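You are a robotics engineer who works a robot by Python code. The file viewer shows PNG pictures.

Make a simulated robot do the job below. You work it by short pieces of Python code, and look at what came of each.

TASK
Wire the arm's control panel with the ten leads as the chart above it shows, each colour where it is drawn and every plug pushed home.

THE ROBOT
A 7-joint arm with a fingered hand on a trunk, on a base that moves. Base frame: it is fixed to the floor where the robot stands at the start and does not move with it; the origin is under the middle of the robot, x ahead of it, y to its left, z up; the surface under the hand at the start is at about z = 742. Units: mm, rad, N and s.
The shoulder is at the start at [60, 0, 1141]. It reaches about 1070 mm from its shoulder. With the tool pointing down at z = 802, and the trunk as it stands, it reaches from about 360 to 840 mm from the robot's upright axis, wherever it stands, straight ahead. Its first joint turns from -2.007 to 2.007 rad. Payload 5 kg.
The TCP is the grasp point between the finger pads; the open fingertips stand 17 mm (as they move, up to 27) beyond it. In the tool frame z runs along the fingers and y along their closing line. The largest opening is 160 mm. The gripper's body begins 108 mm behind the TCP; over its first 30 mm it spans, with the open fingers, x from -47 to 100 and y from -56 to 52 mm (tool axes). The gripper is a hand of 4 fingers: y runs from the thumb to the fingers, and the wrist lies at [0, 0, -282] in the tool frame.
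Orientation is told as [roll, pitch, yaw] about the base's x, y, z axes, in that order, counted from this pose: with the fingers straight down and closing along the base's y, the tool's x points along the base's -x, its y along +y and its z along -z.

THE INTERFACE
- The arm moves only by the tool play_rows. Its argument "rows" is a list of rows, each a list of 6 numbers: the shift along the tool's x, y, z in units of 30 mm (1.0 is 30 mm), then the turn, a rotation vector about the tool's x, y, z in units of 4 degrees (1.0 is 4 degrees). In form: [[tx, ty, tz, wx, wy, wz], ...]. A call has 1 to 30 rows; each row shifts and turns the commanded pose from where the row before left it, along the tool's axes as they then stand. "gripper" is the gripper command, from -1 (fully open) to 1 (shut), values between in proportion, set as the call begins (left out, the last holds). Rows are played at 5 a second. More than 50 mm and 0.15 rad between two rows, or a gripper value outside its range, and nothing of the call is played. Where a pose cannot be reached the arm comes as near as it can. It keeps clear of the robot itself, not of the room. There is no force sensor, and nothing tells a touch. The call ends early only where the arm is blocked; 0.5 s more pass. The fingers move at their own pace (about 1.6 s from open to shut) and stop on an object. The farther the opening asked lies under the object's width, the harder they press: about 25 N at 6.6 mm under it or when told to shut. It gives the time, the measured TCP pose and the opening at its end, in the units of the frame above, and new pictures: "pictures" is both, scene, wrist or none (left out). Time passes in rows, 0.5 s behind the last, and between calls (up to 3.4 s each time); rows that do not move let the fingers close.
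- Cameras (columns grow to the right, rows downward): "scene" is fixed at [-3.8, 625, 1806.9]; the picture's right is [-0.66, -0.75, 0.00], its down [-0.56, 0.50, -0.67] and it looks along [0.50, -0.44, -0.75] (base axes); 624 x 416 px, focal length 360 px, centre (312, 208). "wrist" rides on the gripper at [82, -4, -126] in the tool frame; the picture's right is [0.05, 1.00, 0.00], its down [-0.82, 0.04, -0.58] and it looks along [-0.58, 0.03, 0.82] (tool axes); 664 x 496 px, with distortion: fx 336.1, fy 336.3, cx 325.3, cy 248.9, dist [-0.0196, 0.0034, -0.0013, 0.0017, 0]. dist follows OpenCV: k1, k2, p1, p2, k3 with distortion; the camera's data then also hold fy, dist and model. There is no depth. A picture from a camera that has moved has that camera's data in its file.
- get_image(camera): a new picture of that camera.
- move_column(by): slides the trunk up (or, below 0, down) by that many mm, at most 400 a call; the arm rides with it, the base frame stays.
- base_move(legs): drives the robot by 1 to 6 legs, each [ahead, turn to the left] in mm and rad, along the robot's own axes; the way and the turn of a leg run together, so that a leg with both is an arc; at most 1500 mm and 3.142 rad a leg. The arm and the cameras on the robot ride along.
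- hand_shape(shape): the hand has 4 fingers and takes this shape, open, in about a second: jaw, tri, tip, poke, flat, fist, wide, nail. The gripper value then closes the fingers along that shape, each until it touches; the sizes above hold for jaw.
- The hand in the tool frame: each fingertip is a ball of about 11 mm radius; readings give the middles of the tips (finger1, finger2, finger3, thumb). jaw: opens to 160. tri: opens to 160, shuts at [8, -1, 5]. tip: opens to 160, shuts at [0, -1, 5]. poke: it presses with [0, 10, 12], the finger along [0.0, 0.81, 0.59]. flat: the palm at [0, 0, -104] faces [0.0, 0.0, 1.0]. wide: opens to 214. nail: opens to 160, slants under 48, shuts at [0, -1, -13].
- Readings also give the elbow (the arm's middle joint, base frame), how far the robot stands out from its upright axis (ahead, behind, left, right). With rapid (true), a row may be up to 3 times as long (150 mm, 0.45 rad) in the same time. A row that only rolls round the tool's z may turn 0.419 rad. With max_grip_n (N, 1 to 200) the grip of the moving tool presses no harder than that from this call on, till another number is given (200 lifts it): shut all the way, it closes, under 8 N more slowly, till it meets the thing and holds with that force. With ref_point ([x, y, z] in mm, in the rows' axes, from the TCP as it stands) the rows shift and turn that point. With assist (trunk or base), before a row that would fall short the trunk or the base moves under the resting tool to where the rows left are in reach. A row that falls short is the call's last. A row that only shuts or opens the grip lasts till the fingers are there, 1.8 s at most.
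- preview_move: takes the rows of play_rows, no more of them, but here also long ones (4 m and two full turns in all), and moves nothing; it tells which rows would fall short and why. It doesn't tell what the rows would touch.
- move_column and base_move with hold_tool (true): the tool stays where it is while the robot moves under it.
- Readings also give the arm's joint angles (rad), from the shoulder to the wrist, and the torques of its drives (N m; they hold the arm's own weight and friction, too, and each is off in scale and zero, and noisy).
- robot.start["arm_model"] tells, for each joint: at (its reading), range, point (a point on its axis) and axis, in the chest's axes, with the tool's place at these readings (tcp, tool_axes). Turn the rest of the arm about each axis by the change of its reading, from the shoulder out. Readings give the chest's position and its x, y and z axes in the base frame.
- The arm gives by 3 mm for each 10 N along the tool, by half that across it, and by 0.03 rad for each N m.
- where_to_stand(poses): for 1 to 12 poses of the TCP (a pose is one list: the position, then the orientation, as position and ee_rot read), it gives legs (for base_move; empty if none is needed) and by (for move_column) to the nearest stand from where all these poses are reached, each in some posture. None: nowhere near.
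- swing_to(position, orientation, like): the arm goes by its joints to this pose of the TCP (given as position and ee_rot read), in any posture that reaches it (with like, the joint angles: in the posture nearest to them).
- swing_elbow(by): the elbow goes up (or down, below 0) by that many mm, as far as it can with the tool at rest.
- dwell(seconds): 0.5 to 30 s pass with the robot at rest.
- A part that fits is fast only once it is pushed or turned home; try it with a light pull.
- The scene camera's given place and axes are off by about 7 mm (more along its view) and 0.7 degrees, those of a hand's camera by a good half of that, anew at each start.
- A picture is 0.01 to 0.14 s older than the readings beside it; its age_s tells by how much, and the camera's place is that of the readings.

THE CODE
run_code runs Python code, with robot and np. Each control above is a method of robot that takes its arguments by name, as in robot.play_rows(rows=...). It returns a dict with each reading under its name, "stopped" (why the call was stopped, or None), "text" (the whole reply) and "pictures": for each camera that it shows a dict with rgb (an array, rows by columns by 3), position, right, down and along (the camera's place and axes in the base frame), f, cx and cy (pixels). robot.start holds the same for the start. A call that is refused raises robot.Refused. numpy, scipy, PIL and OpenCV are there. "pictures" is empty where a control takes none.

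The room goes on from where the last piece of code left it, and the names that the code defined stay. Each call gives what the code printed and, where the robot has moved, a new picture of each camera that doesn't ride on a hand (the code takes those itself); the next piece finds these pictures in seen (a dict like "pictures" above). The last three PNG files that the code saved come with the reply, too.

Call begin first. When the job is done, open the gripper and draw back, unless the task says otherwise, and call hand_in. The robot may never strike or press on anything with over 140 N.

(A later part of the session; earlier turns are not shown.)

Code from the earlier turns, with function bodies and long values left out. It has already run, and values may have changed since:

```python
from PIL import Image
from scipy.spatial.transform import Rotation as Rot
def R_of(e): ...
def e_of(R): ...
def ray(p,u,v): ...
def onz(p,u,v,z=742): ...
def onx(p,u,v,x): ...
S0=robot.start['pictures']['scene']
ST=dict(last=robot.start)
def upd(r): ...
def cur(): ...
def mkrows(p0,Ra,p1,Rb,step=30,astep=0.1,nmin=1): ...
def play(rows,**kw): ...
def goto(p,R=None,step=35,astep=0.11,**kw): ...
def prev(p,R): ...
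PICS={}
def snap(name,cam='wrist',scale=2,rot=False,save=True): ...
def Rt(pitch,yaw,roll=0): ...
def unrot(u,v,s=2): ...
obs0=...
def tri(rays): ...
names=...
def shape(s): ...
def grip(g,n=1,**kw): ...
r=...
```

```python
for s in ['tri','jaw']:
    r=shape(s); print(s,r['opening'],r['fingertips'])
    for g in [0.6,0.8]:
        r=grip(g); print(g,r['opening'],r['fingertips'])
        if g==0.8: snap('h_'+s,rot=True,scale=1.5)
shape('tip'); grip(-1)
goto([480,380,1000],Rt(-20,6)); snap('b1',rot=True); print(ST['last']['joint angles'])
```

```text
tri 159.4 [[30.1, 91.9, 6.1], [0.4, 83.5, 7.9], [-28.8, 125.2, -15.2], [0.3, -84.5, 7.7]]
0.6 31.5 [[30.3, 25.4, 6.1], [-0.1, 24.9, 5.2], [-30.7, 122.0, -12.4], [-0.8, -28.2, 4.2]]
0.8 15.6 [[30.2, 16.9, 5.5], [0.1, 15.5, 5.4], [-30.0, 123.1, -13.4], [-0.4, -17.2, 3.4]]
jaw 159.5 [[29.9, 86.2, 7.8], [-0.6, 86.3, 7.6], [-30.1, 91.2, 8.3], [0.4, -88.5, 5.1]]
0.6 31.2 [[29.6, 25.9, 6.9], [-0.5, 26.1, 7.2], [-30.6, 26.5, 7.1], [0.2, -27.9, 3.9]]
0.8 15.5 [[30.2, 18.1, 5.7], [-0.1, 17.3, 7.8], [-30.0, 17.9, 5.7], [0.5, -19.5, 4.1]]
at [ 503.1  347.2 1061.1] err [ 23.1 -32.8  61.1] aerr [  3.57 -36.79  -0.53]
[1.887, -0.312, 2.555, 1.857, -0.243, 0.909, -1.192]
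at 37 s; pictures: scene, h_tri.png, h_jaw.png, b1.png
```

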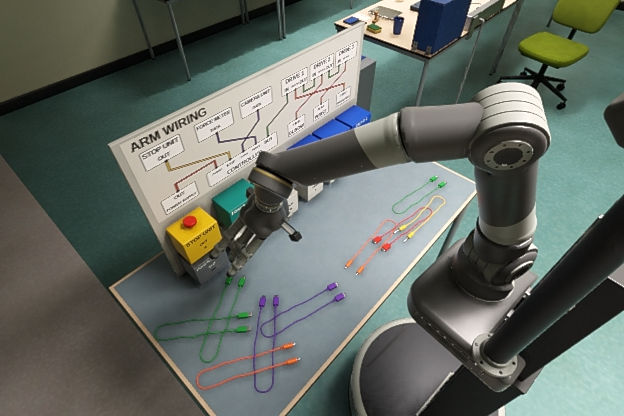

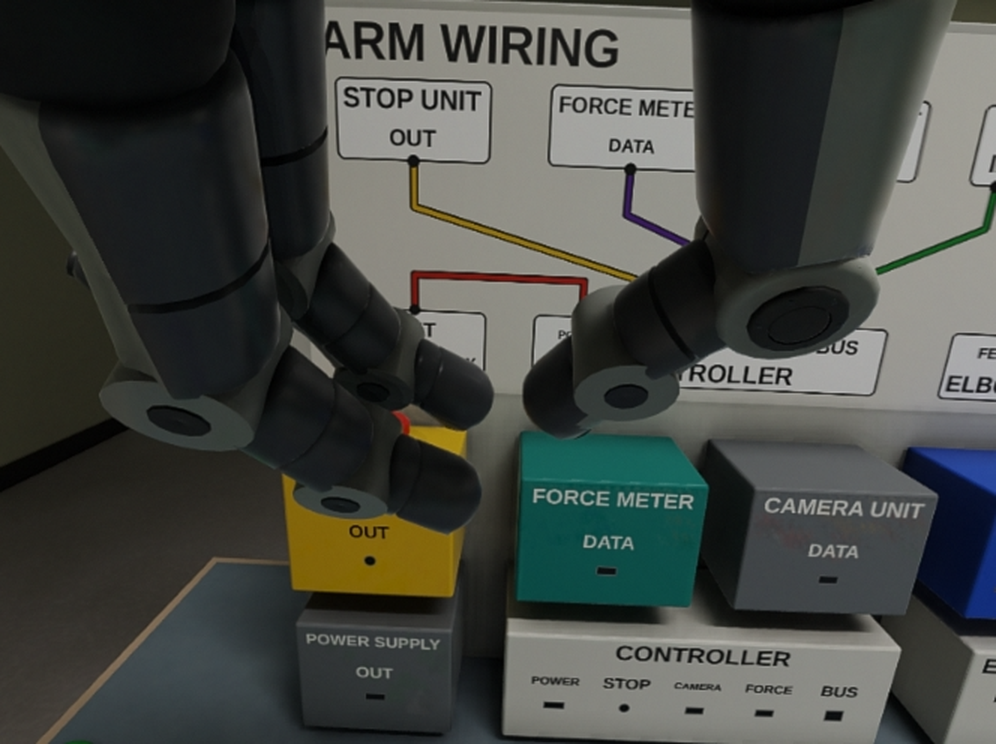

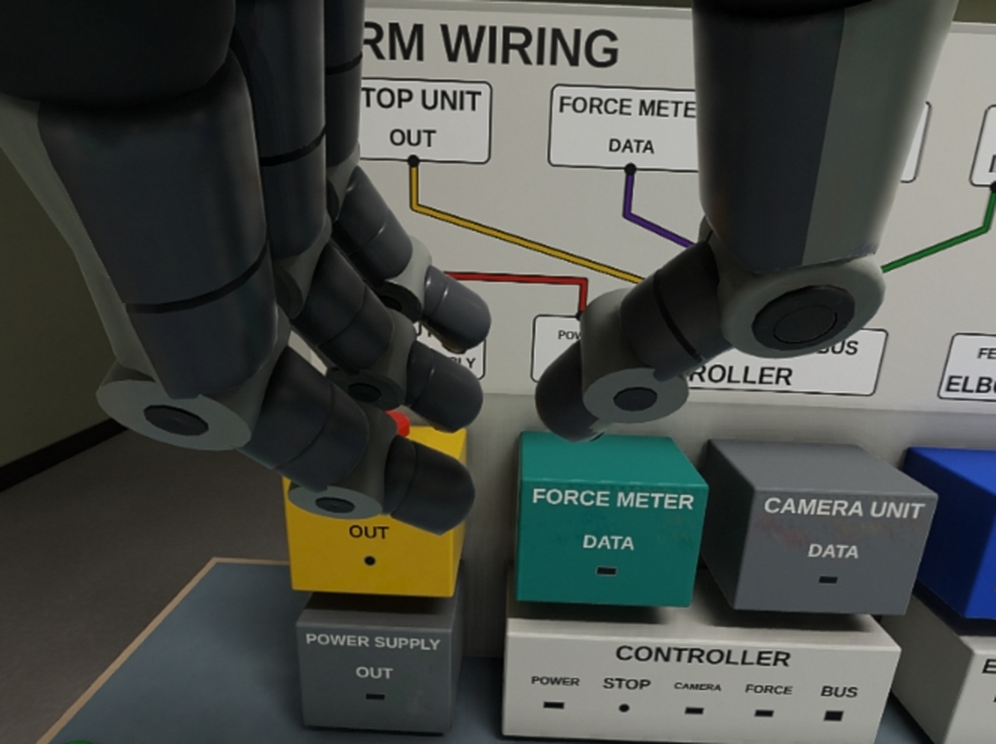

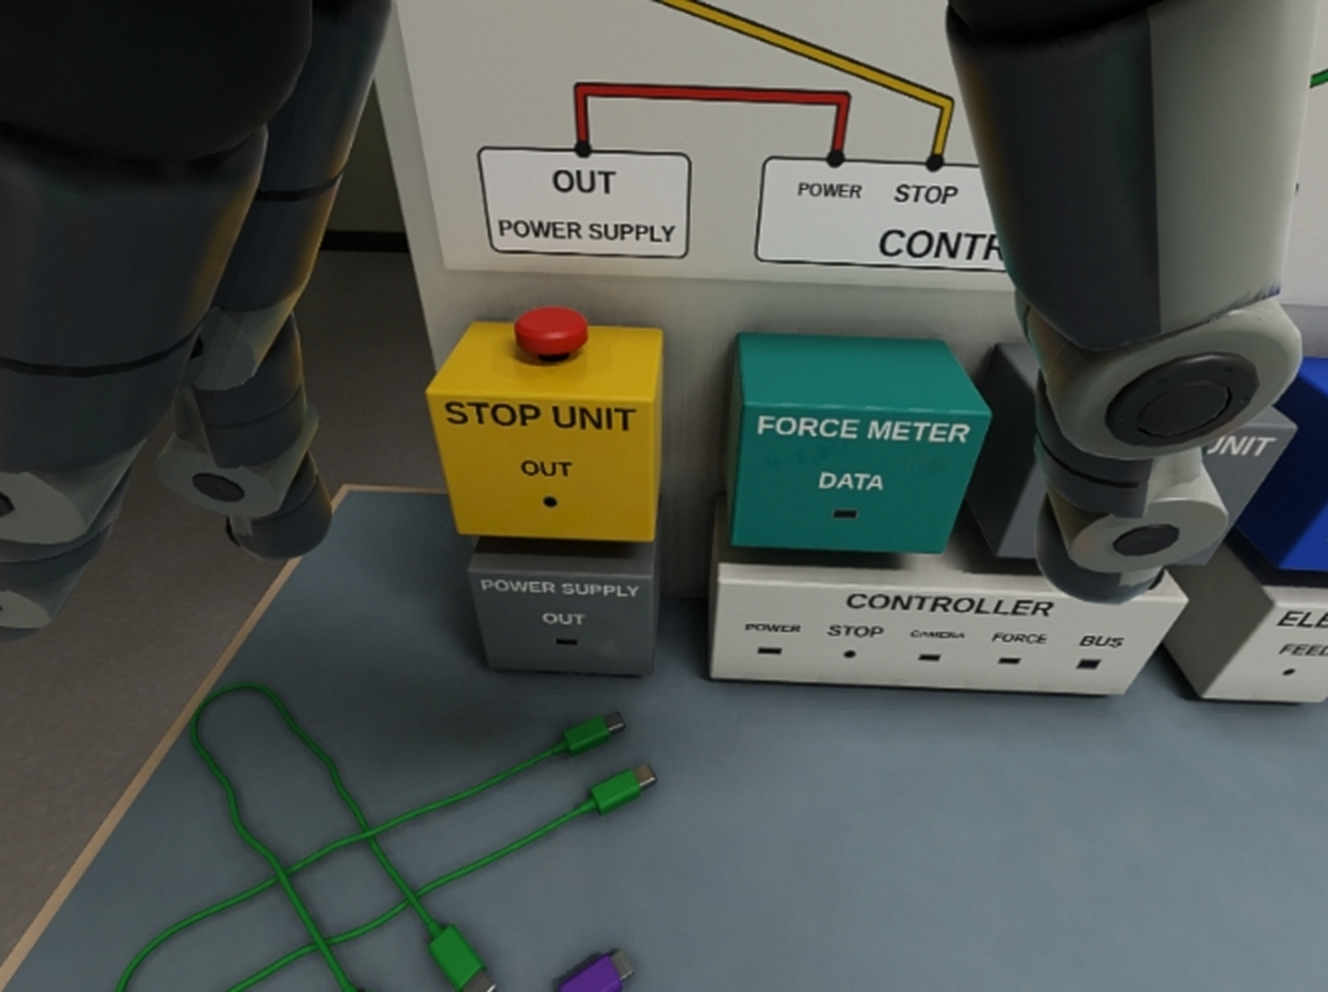

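```python
AM=robot.start['arm_model']; Q0=np.array(AM['at']); QR=np.array(AM['range']); PT=np.array(AM['point']); AX=np.array(AM['axis']); AX/=np.linalg.norm(AX,axis=1)[:,None]
T0=np.array(AM['tcp']); U_,_,V_=np.linalg.svd(np.array(AM['tool_axes']).T); RT0=U_@V_
def chest():
    r=ST['last']; C=np.array(r['chest axes']).T; U,_,V=np.linalg.svd(C); return np.array(r['chest position'],float),U@V
def fk(q,ch=None,full=False):
    c,C=ch if ch is not None else chest()
    R=C.copy();t=c.copy();ax=[];pt=[]
    for i in range(7):
        ax.append(R@AX[i]);pt.append(R@PT[i]+t)
        Ri=Rot.from_rotvec(AX[i]*(q[i]-Q0[i])).as_matrix()
        t=t+R@(PT[i]-Ri@PT[i]);R=R@Ri
    p=R@T0+t
    if full: return p,R@RT0,np.array(ax),np.array(pt)
    return p,R@RT0
def ik(p,R,q,ch=None,n=80,qref=None,kn=0.15):
    q=np.array(q,float)
    for it in range(n):
        pp,RR,ax,pt=fk(q,ch,True)
        e=np.r_[(p-pp)/300,Rot.from_matrix(R@RR.T).as_rotvec()]
        J=np.vstack([np.cross(ax,pp-pt).T/300,ax.T])
        Ji=J.T@np.linalg.inv(J@J.T+1e-4*np.eye(6))
        dq=Ji@e
        if qref is not None and it<n-10:
            w=np.array([0.5,0,1.,0,0.1,0,0.1]); dq+=(np.eye(7)-Ji@J)@(w*(qref-q))*kn*3
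        m=np.abs(dq).max()
        if m>0.4:dq*=0.4/m
        q=np.clip(q+dq,QR[:,0]+0.01,QR[:,1]-0.01)
        if m<1e-4:break
    pp,RR=fk(q,ch)
    return q,np.linalg.norm(p-pp)+300*Rot.from_matrix(R@RR.T).magnitude()
def qnow(): return np.array(ST['last']['joint angles'])
print(fk(qnow())[0],cur()[0]); print(ST['last']['text'])
def sols(p,R,ch=None):
    p=np.array(p,float);out=[]
    c,C=ch if ch is not None else chest()
    w=C.T@(p-282*R[:,2]-c); a=-np.arctan2(w[1],w[0]-60)
    for q5,q6 in [(0,1.2),(0,-1.2),(2,1.2),(-2,1.2),(2,-1.2),(-2,-1.2)]:
      for q7 in(-2,0,2):
        q,e=ik(p,R,[a,0.5,0,1.6,q5,q6,q7],ch,qref=np.array([a,0,0,0,0,0,0]))
        if e<1 and not any(np.abs(q-o).max()<0.5 for o in out): out.append(q)
    return out
for pp,RR in [([480,380,1000],Rt(-20,6)),([690,85,789],Rt(40,6)),([690,85,912],Rt(40,6)),([650,442,789],Rt(40,6)),([735,-325,912],Rt(40,6))]:
    print(pp); 
    for q in sols(pp,RR): print('  ',q)
```

```text
[ 503.12  347.26 1061.49] [ 503.1  347.2 1061.1]
clock: 37.0
position: [503.1, 347.2, 1061.1]
ee_rot: [-0.002, -0.296, 0.095]
opening: 159.2
shape: tip
fingertips: [[29.6, 122.7, -12.8], [0.2, 91.3, 6.1], [-29.5, 124.0, -15.7], [-0.2, -92.8, 4.1]]
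joint angles: [1.887, -0.312, 2.555, 1.857, -0.243, 0.909, -1.192]
joint torques: [-1.89, 17.85, -1.75, -9.27, -0.06, -0.43, 0.1]
elbow: [127.1, 135.3, 1497.6]
out of reach, approached as far as the arm can: row 5 (row 5: joint 2, 3 at its end (1 is at the shoulder); short by 12.0 mm and 0.105 rad)
joints allow a turn about the tool's z of: [4.189, -1.745]
trunk travel left (down, up): [-750.0, 240.0]
robot x, y, heading: [-1.8, -1.9, -0.003]
stands out: [530.0, 302.0, 489.0, 345.0]
chest position: [0.7, 0.2, 1141.6]
chest axes: [[1.0, 0.0, 0.0002], [0.0, 1.0, -0.0001], [-0.0002, 0.0001, 1.0]]
[480, 380, 1000]
   [-0.62  0.7   0.04  1.35 -0.35  1.67 -1.57]
   [-0.77  0.71 -0.2   1.35 -2.33 -1.69  2.49]
[690, 85, 789]
   [-0.27  0.84 -0.14  2.04  0.04 -0.5  -1.24]
[690, 85, 912]
   [-0.3   0.54 -0.18  2.11 -0.14 -0.24 -1.22]
   [-0.31  0.54 -0.19  2.11  2.85  0.24  1.83]
   [ 0.12  0.56  0.31  2.11 -2.6   0.29  0.82]
[650, 442, 789]
   [-1.19  1.09 -0.53  1.58 -0.82  0.12  0.1 ]
   [-0.89  1.   -0.12  1.58 -1.63  0.41  0.5 ]
   [-1.22  1.11 -0.58  1.58  2.71 -0.09  2.99]
   [-0.76  1.    0.06  1.58  1.64 -0.54 -2.4 ]
   [-1.36  1.21 -0.8   1.58 -1.97 -0.18  1.58]
[735, -325, 912]
   [ 0.98  0.87  0.53  1.59  0.28  0.31 -2.8 ]
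   [ 0.57  0.79 -0.06  1.59  1.08  0.58  2.82]
   [ 0.52  0.79 -0.12  1.59 -1.71 -0.62 -0.03]
   [ 1.14  0.96  0.78  1.59  2.85 -0.31  1.09]
at 37 s; pictures: none, as the robot has not moved
```

```python
def pathchk(qa,qb,n=8):
    for s in np.linspace(0,1,n+1):
        p,R,ax,pt=fk(qa+(qb-qa)*s,None,True); print(p,'wrist',pt[5],'elbow',pt[3])
pT=np.array([450,330,1100.]);RT=Rt(0,6)
qs=sols(pT,RT);print(qs)
pathchk(qnow(),qs[0])
```

```text
[array([-0.69,  0.25,  0.01,  1.74, -0.39,  1.36, -1.35]), array([-0.79,  0.25, -0.1 ,  1.74, -2.73, -1.36,  2.53])]
[ 503.12  347.26 1061.49] wrist [ 421.06  340.58 1330.99] elbow [ 127.93  136.21 1499.78]
[ 496.83  353.08 1126.23] wrist [ 395.61  336.24 1388.68] elbow [  90.81  116.7  1511.51]
[ 486.88  352.67 1179.43] wrist [ 378.4   319.94 1437.45] elbow [  70.13   87.05 1520.65]
[ 478.41  346.79 1212.4 ] wrist [ 374.98  297.96 1469.95] elbow [  67.77   55.87 1526.52]
[ 473.65  339.46 1221.18] wrist [ 386.13  279.3  1482.2 ] elbow [  81.7    31.63 1528.75]
[ 471.03  334.42 1206.93] wrist [ 407.09  271.86 1474.16] elbow [ 106.37   21.01 1527.34]
[ 467.15  332.53 1175.52] wrist [ 429.69  279.28 1449.69] elbow [ 133.95   27.48 1522.65]
[ 459.88  331.84 1136.22] wrist [ 445.81  300.2  1415.89] elbow [ 155.87   50.74 1515.36]
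[ 450.  330. 1100.] wrist [ 450.13  330.01 1381.8 ] elbow [ 164.6    86.79 1506.32]
at 37 s; pictures: none, as the robot has not moved
```

```python
def swing(p,R,like):
    r=upd(robot.swing_to(position=[float(x) for x in p],orientation=[float(x) for x in e_of(R)],like=[float(x) for x in like])); print('swung',r['position'],r['joint angles'],r['stopped']); return r
def play(rows,**kw):
    r=None
    for i in range(0,len(rows),30):
        r=upd(robot.play_rows(rows=rows[i:i+30],**kw))
        bad=[l for l in r['text'].split('\n') if 'out of reach' in l or 'blocked' in l]
        if r['stopped'] or bad: print('STOPPED',r['stopped'],bad); ST['bad']=True; break
    return r
swing(pT,RT,qs[0])
goto([420,420,930],Rt(-20,6)); snap('b1',rot=True); print(qnow())
goto([400,200,930],Rt(-20,6)); snap('b2',rot=True); print(qnow())
```

```text
swung [451.3, 329.9, 1099.9] [-0.658, 0.253, 0.051, 1.738, -0.394, 1.353, -1.344] None
at [419.1 418.8 930.6] err [-0.9 -1.2  0.6] aerr [-0.32 -0.04  0.13]
[-0.68  0.74  0.11  1.48 -0.27  1.43 -1.38]
at [396.3 202.2 927.6] err [-3.7  2.2 -2.4] aerr [0.19 0.25 0.11]
[-0.41  0.45  0.04  2.01 -0.21  1.2  -1.63]
at 49 s; pictures: scene, b1.png, b2.png
```

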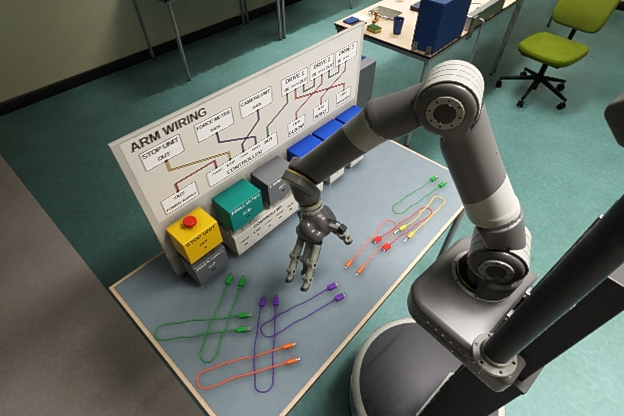

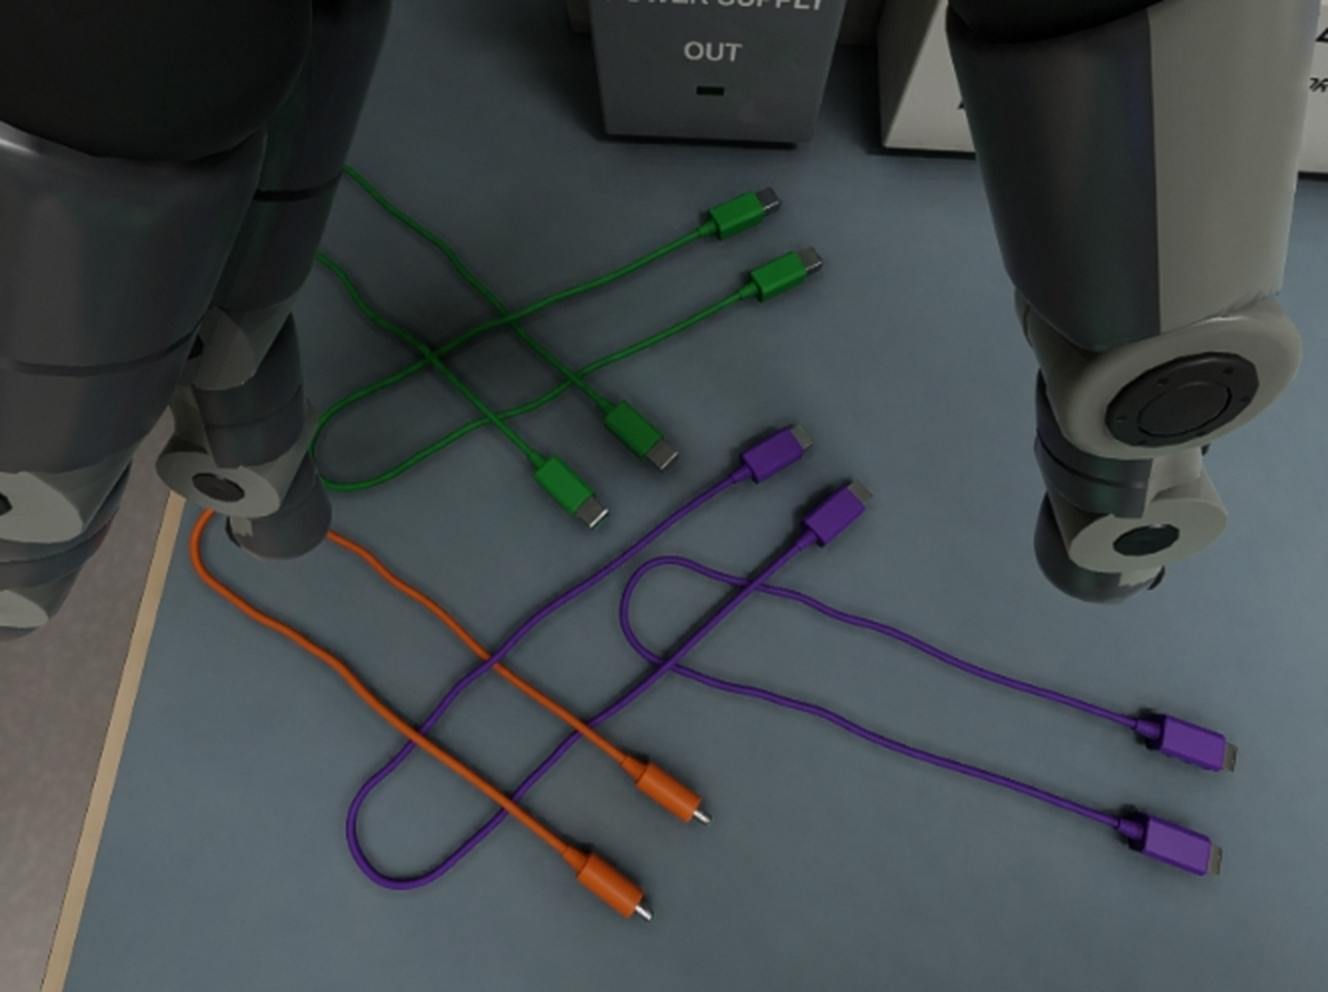

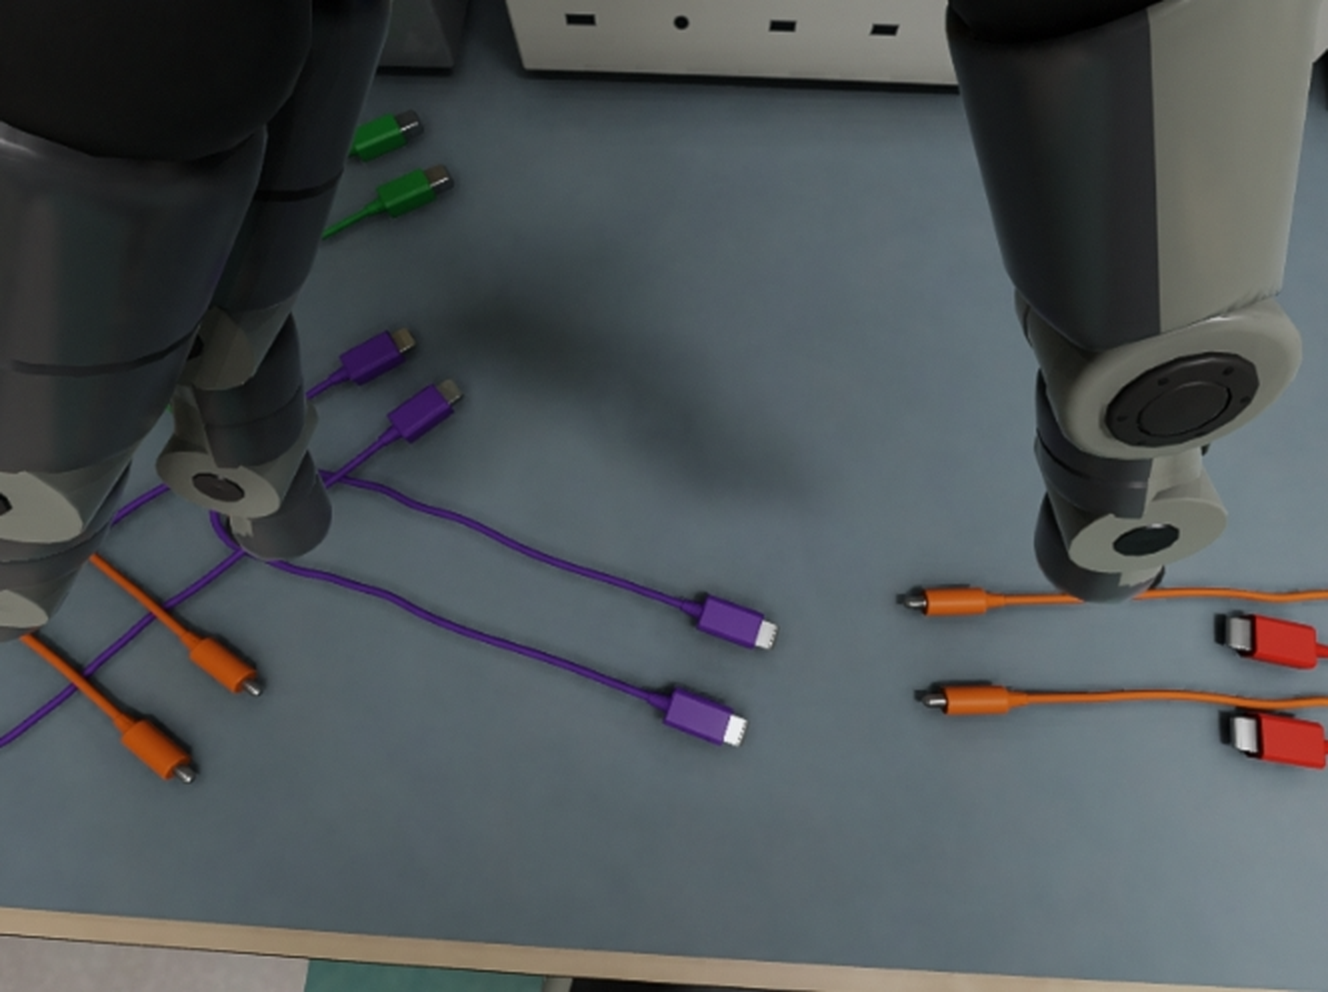

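```python
goto([420,-150,930],Rt(-20,6)); snap('b3',rot=True); print(qnow())
goto([450,-420,930],Rt(-20,6)); snap('b4',rot=True); print(qnow())
```

```text
at [ 421.9 -152.8  931.7] err [ 1.9 -2.8  1.7] aerr [0.11 0.01 0.09]
[ 0.1   0.45 -0.23  2.02 -0.38  1.18 -2.3 ]
at [ 449.4 -419.1  929.3] err [-0.6  0.9 -0.7] aerr [ 0.21  0.08 -0.06]
[ 0.5   0.78 -0.3   1.45 -0.45  1.39 -2.79]
at 53 s; pictures: scene, b3.png, b4.png
```

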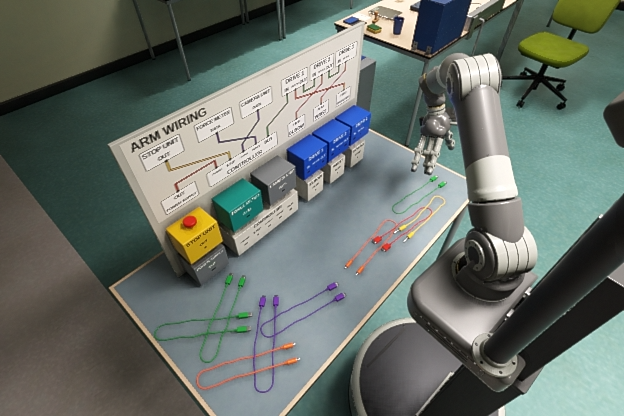

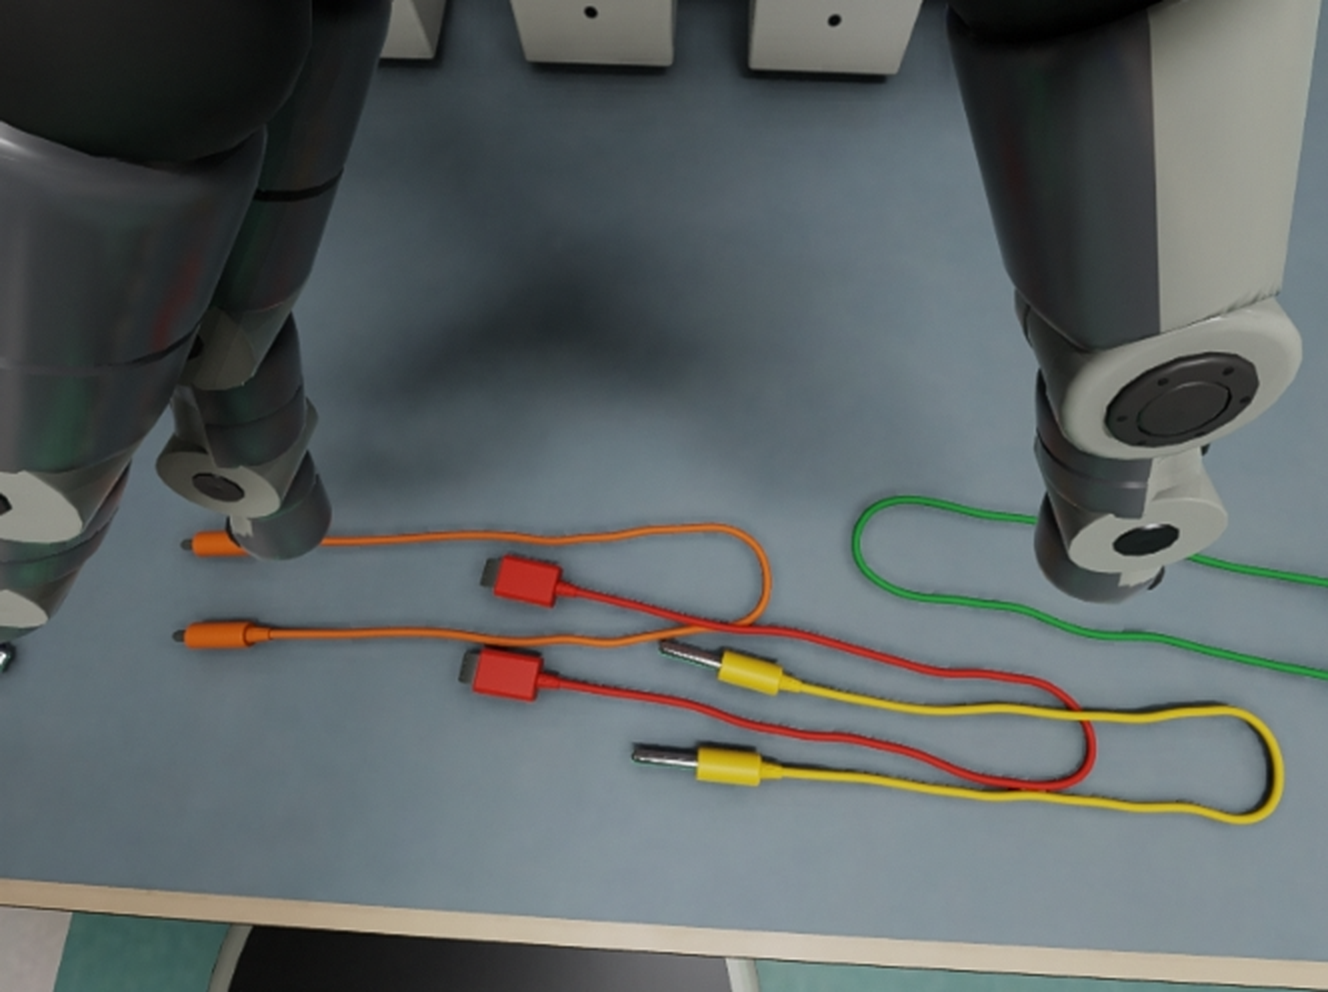

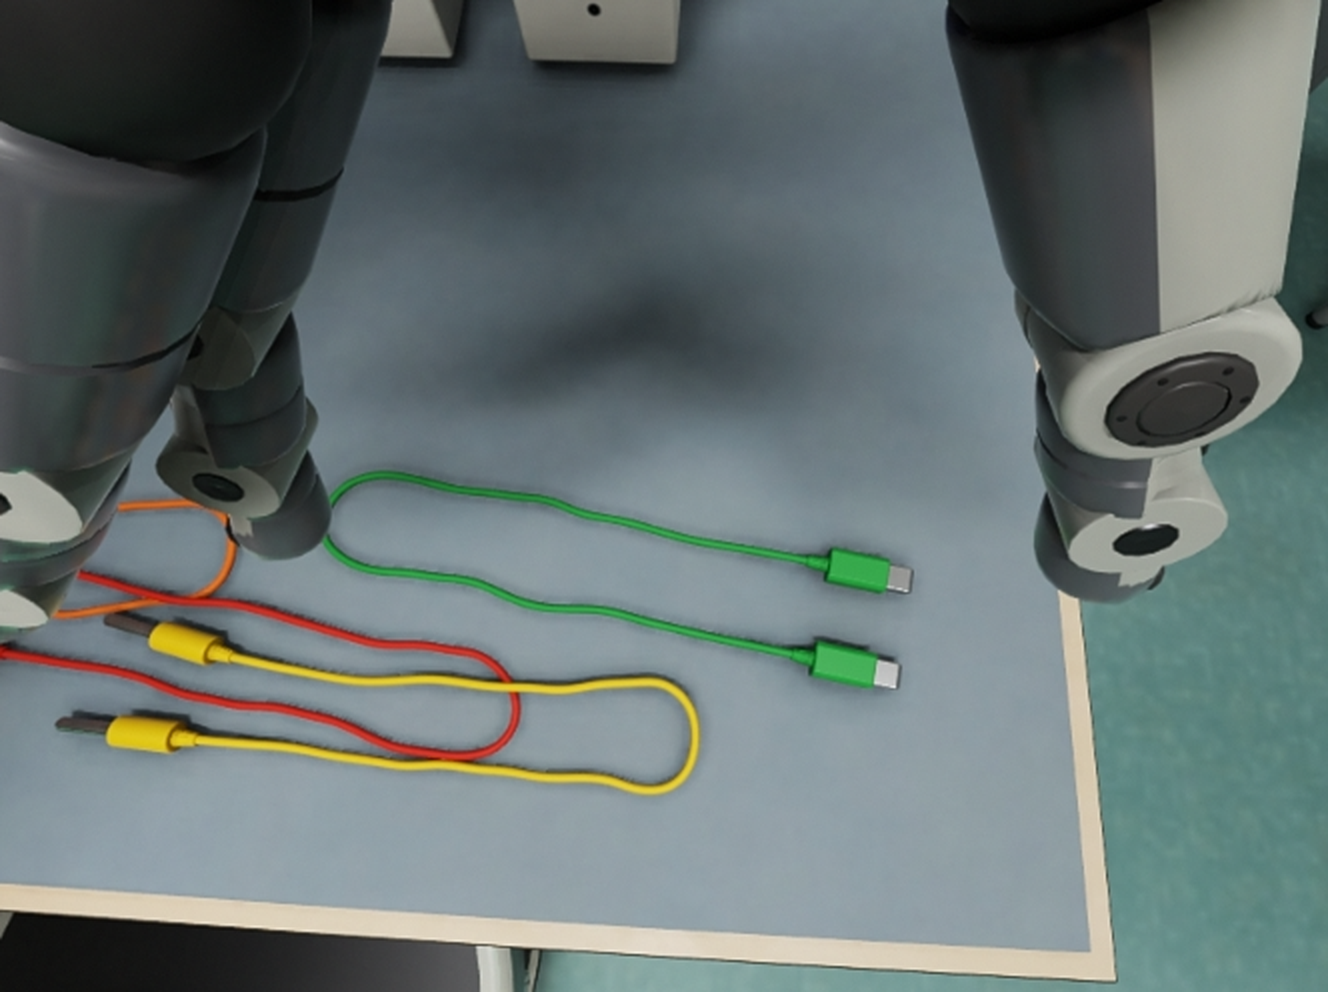

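```python
goto([560,-450,1200],Rt(-15,15)); snap('c1',rot=True,scale=1.6); print(qnow())
print(prev([760,-300,1420],Rt(-20,15)))
Image.fromarray(seen['scene']['rgb']).resize((1872,1248),Image.LANCZOS).save('s.png')
```

```text
STOPPED None ['out of reach, approached as far as the arm can: row 7 (row 7: joint 7 at its end (1 is at the shoulder); short by 15.0 mm and 0.017 rad)']
at [ 530.9 -441.7 1126.1] err [-29.1   8.3 -73.9] aerr [-0.61  1.34 -2.66]
[ 0.94  0.83  0.64  0.89 -1.41  2.18 -3.02]
would fall short: row 1, 2 (row 1: joint 7 at its end (1 is at the shoulder); short by 195.0 mm and 0.052 rad; no clear posture reaches the last pose from here; it does with the base 300.0 mm ahead and 0.0 to the left and the trunk moved by 150.0; with assist the robot looks for a place from which the rows are in reach)
fingertips at the last pose, as now bent (base frame): [[703.0, -186.0, 1445.0], [732.0, -212.0, 1417.0], [757.0, -171.0, 1426.0], [780.0, -389.0, 1419.0]]
at 56 s; pictures: scene, c1.png, s.png
```

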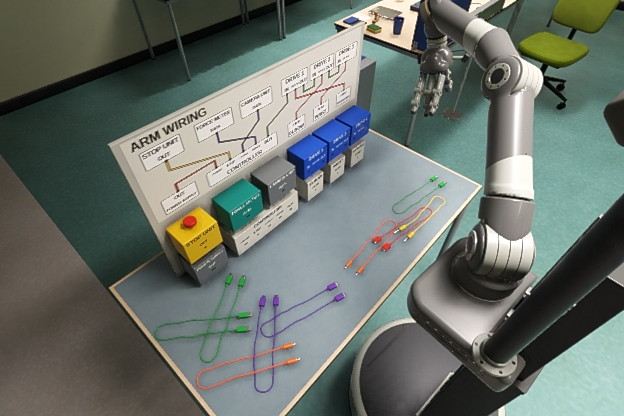

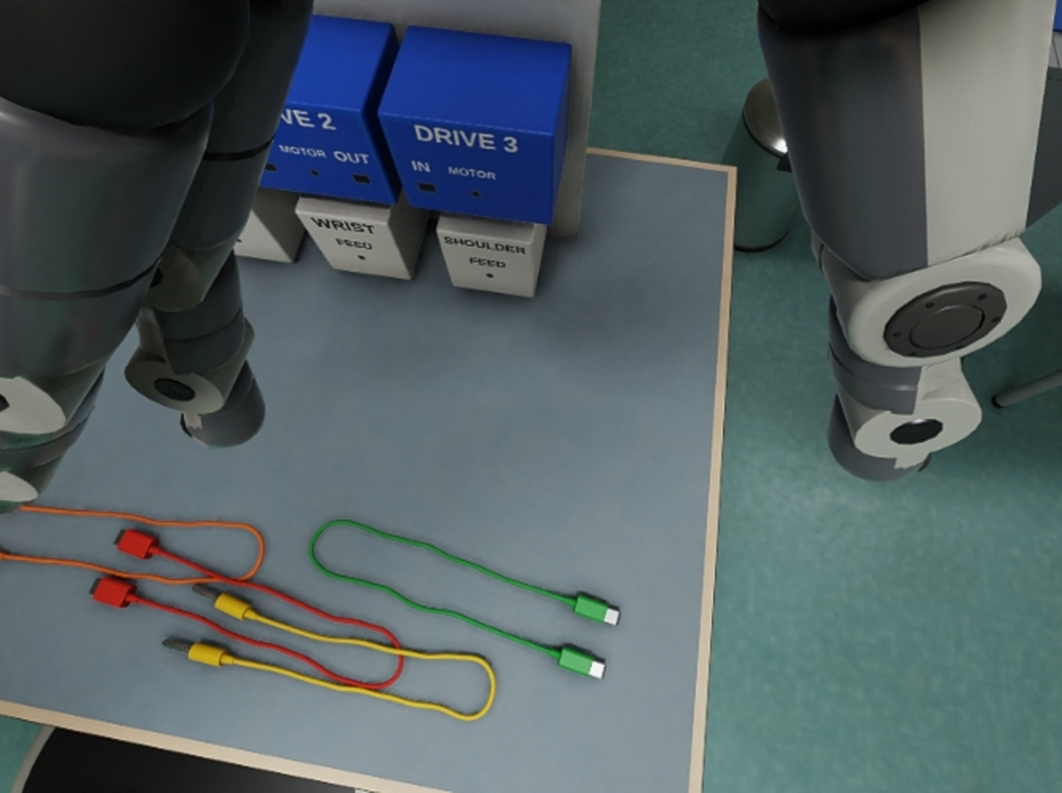

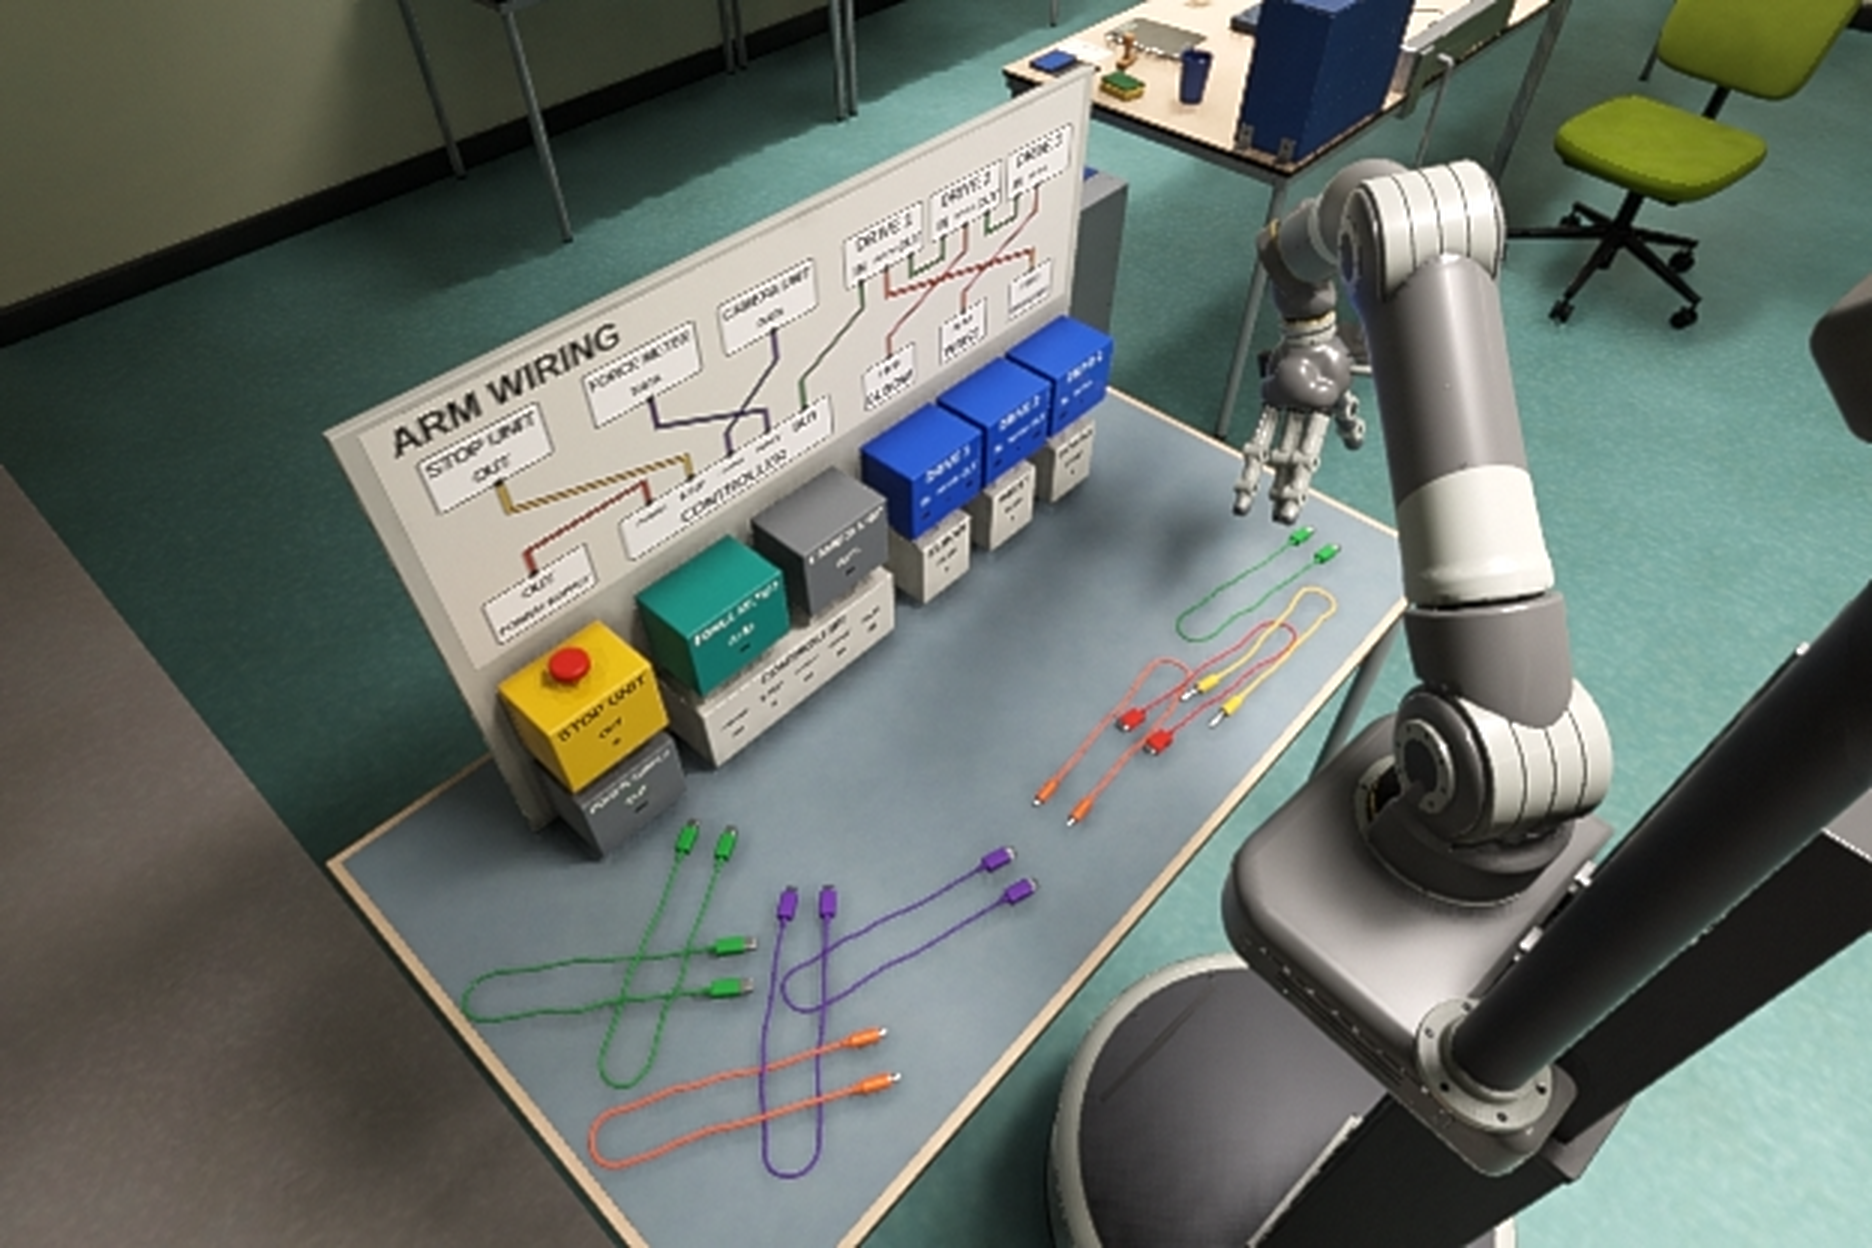

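```python
NP=np.array([np.cos(np.radians(6)),np.sin(np.radians(6)),0]); LP=np.array([-NP[1],NP[0],0])
def onplane(p,u,v,depth,n=None):
    n=NP if n is None else n
    o,d=ray(p,u,v); return o+d*(depth-o@n)/(d@n)
print(onplane(S0,328/3,432/3,827),onplane(S0,1092/3,68/3,827))
print(onplane(PICS['a1'],*unrot(700,22),827), 'unit top',onplane(PICS['a1'],*unrot(530,633),718),'unit bottom',onplane(PICS['a1'],*unrot(530,791),718),'lower top',onplane(PICS['a1'],*unrot(535,830),718))
def Rlook(z,x):
    z=np.array(z,float);z/=np.linalg.norm(z);x=np.array(x,float);x-=z*(x@z);x/=np.linalg.norm(x);return np.array([x,np.cross(z,x),z]).T
RB=R_of([0,0,0]); 
for p,R in [([930,-520,1150],Rlook([0.8,-0.1,-0.6],[0,-1,0.3])),([450,-830,700],Rlook([0,-0.1,-1],[0,-1,0]))]:
    print(p,sols(p,R))
```

```text
[ 775.18  536.36 1303.58] [ 873.74 -401.39 1293.64]
[ 844.36 -121.83 1306.03] unit top [727.85 -56.12 981.55] unit bottom [727.62 -53.88 884.3 ] lower top [727.85 -56.12 858.18]
[930, -520, 1150] []
[450, -830, 700] []
at 56 s; pictures: none, as the robot has not moved
```

```python
goto([480,-300,1150],Rt(10,0)); print(qnow())
r=upd(robot.move_column(by=235)); print(r['position'],r['chest position'])
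RB=Rt(50,6)@np.diag([-1.,-1,1])
pA=np.array([720,20,1480.]); qs=sols(pA,RB); print(qs)
for q in qs[:1]: pathchk(qnow(),q,6)
print(sols([950,40,1430],RB))
```

```text
at [ 478.  -300.  1152.2] err [-2.   0.   2.2] aerr [-0.17 -0.03  0.08]
[ 1.7   0.29  1.2   1.77 -0.58  1.32 -2.39]
[478.7, -300.1, 1387.4] [-0.1, -0.4, 1376.0]
[array([-0.01,  0.06, -0.01,  1.86,  0.14,  0.41,  1.17]), array([-0.01,  0.06, -0.02,  1.86, -2.79, -0.41, -1.77])]
[ 479.05 -299.47 1385.75] wrist [ 430.13 -299.16 1663.27] elbow [  82.05 -129.5  1742.25]
[ 536.94 -254.09 1374.32] wrist [ 468.77 -251.35 1647.74] elbow [ 112.19 -111.47 1745.09]
[ 588.68 -204.11 1373.43] wrist [ 495.94 -199.31 1639.49] elbow [ 132.87  -87.17 1748.09]
[ 633.96 -150.45 1383.95] wrist [ 512.03 -146.03 1637.97] elbow [ 143.19  -60.43 1751.18]
[ 671.84  -94.03 1406.04] wrist [ 517.95  -94.08 1642.12] elbow [ 143.63  -35.04 1754.28]
[ 700.91  -36.38 1438.79] wrist [ 515.08  -45.69 1650.44] elbow [ 135.88  -14.29 1757.23]
[ 720.   20. 1480.] wrist [ 505.33   -2.67 1661.15] elbow [ 122.67   -0.57 1759.88]
[array([-0.06,  0.71, -0.07,  1.05,  0.05,  0.61,  1.21]), array([-0.13,  0.71, -0.19,  1.05, -2.64, -0.62, -1.69]), array([ 0.22,  0.75,  0.48,  1.05,  2.85, -0.63, -1.24])]
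at 60 s; pictures: scene
```

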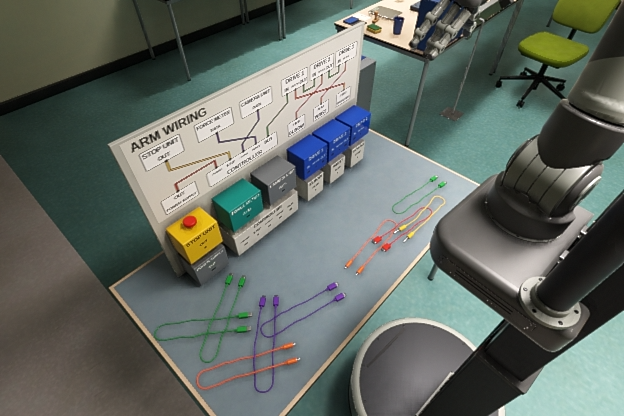

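```python
swing(pA,RB,qs[0])
snap('c2',scale=1.6)
goto([970,45,1450],RB); snap('c3',scale=1.6)
```

```text
swung [719.8, 20.1, 1479.8] [0.143, 0.061, 0.141, 1.862, 0.12, 0.415, 1.178] None
at [ 969.1   44.1 1450.2] err [-0.9 -0.9  0.2] aerr [-0.22  0.3  -0.23]
at 68 s; pictures: scene, c2.png, c3.png
```

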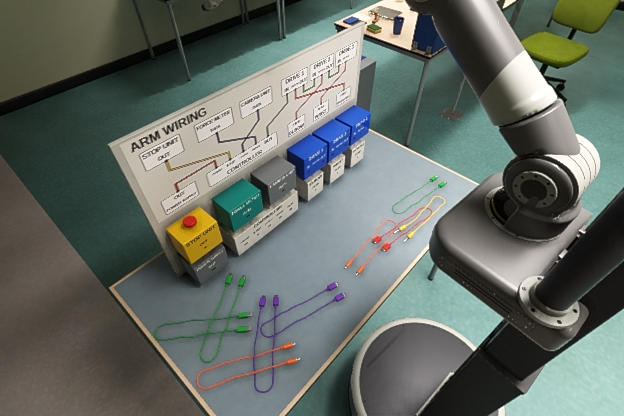

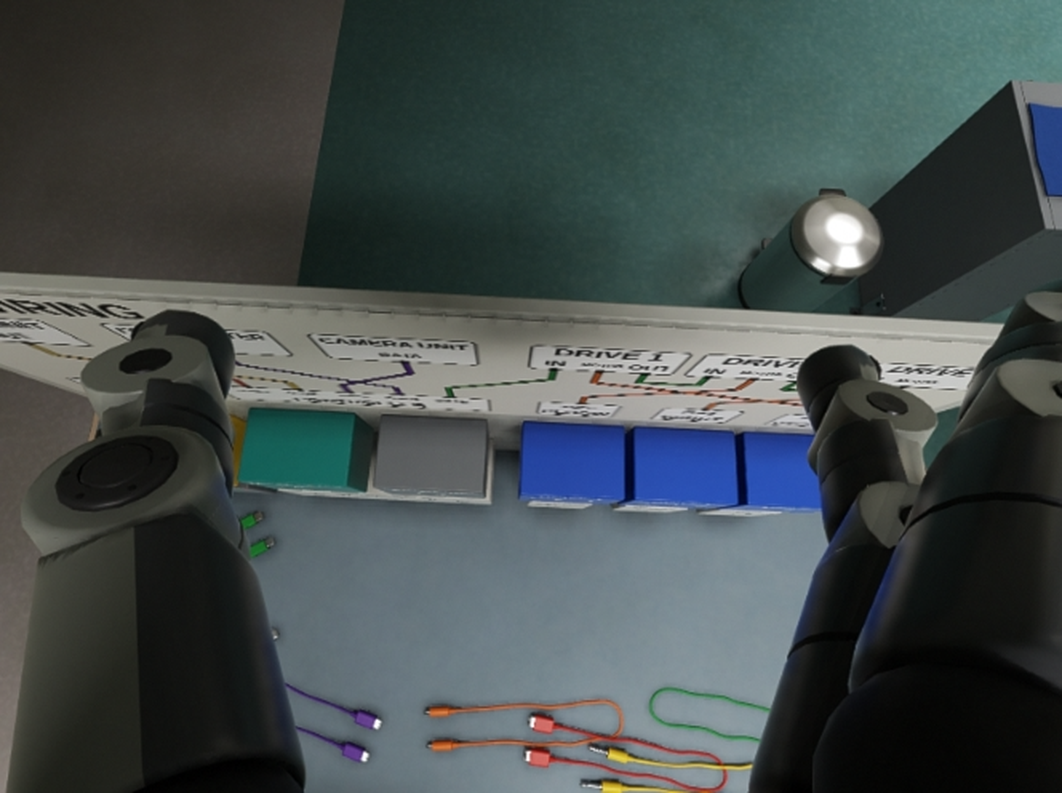

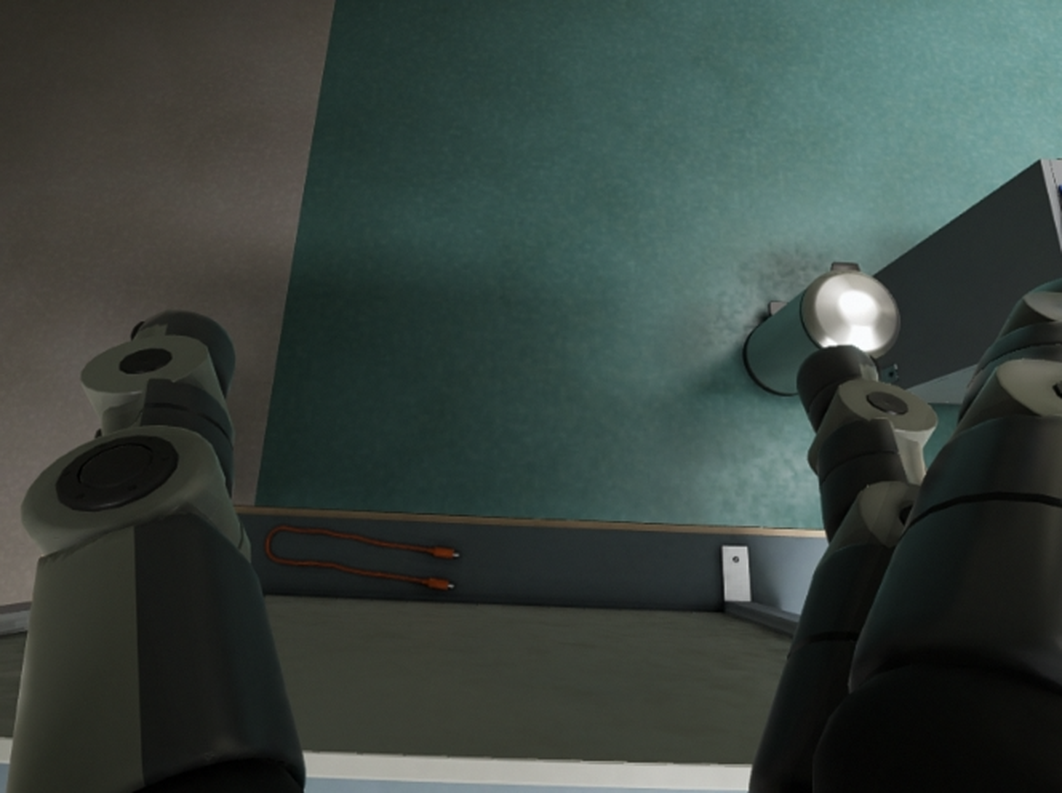

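```python
p=PICS['c3']
def PL(X): X=np.array(X); return np.array([X@NP,X@LP,X[2]])   # panel coordinates: depth, lateral, z
def BP(d,l,z): return d*NP+l*LP+np.array([0,0,z])
for n,(u,v) in dict(plugA=(443,553),plugB=(438,584),loop=(268,543),edge=(450,515),foot=(450,601),brk=(735,548)).items():
    X=onz(p,u/1.6,v/1.6,746);print(n,X,PL(X))
for n,(u,v) in dict(bin=(790,360),cab=(865,385),rug0=(335,0),rug1=(255,505)).items():
    print(n,onz(p,u/1.6,v/1.6,0))
goto([900,330,1470],Rt(50,25)@np.diag([-1.,-1,1])); snap('c4',scale=1.6)
goto([500,550,1500],Rt(70,60)@np.diag([-1.,-1,1])); snap('c5',scale=1.6); print(qnow())
```

```text
plugA [889.8 123.5 746. ] [897.83  29.81 746.  ]
plugB [844.71 123.41 746.  ] [852.99  34.43 746.  ]
loop [867.66 386.4  746.  ] [903.3  293.59 746.  ]
edge [946.86 122.32 746.  ] [954.46  22.67 746.  ]
foot [823.38 101.77 746.  ] [829.51  15.15 746.  ]
brk [ 957.08 -321.35  746.  ] [ 918.24 -419.63  746.  ]
bin [1589.64 -800.75    0.  ]
cab [ 1541.68 -1044.85     0.  ]
rug0 [2766.02  935.53    0.  ]
rug1 [914.08 748.89   0.  ]
at [ 902.8  328.  1467.8] err [ 2.8 -2.  -2.2] aerr [-0.26 -0.14 -0.11]
at [ 499.   551.7 1501.3] err [-1.   1.7  1.3] aerr [-0.09 -0.19  0.18]
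[ 0.32  0.31  1.3   1.97  0.25 -0.15  1.09]
at 74 s; pictures: scene, c4.png, c5.png
```

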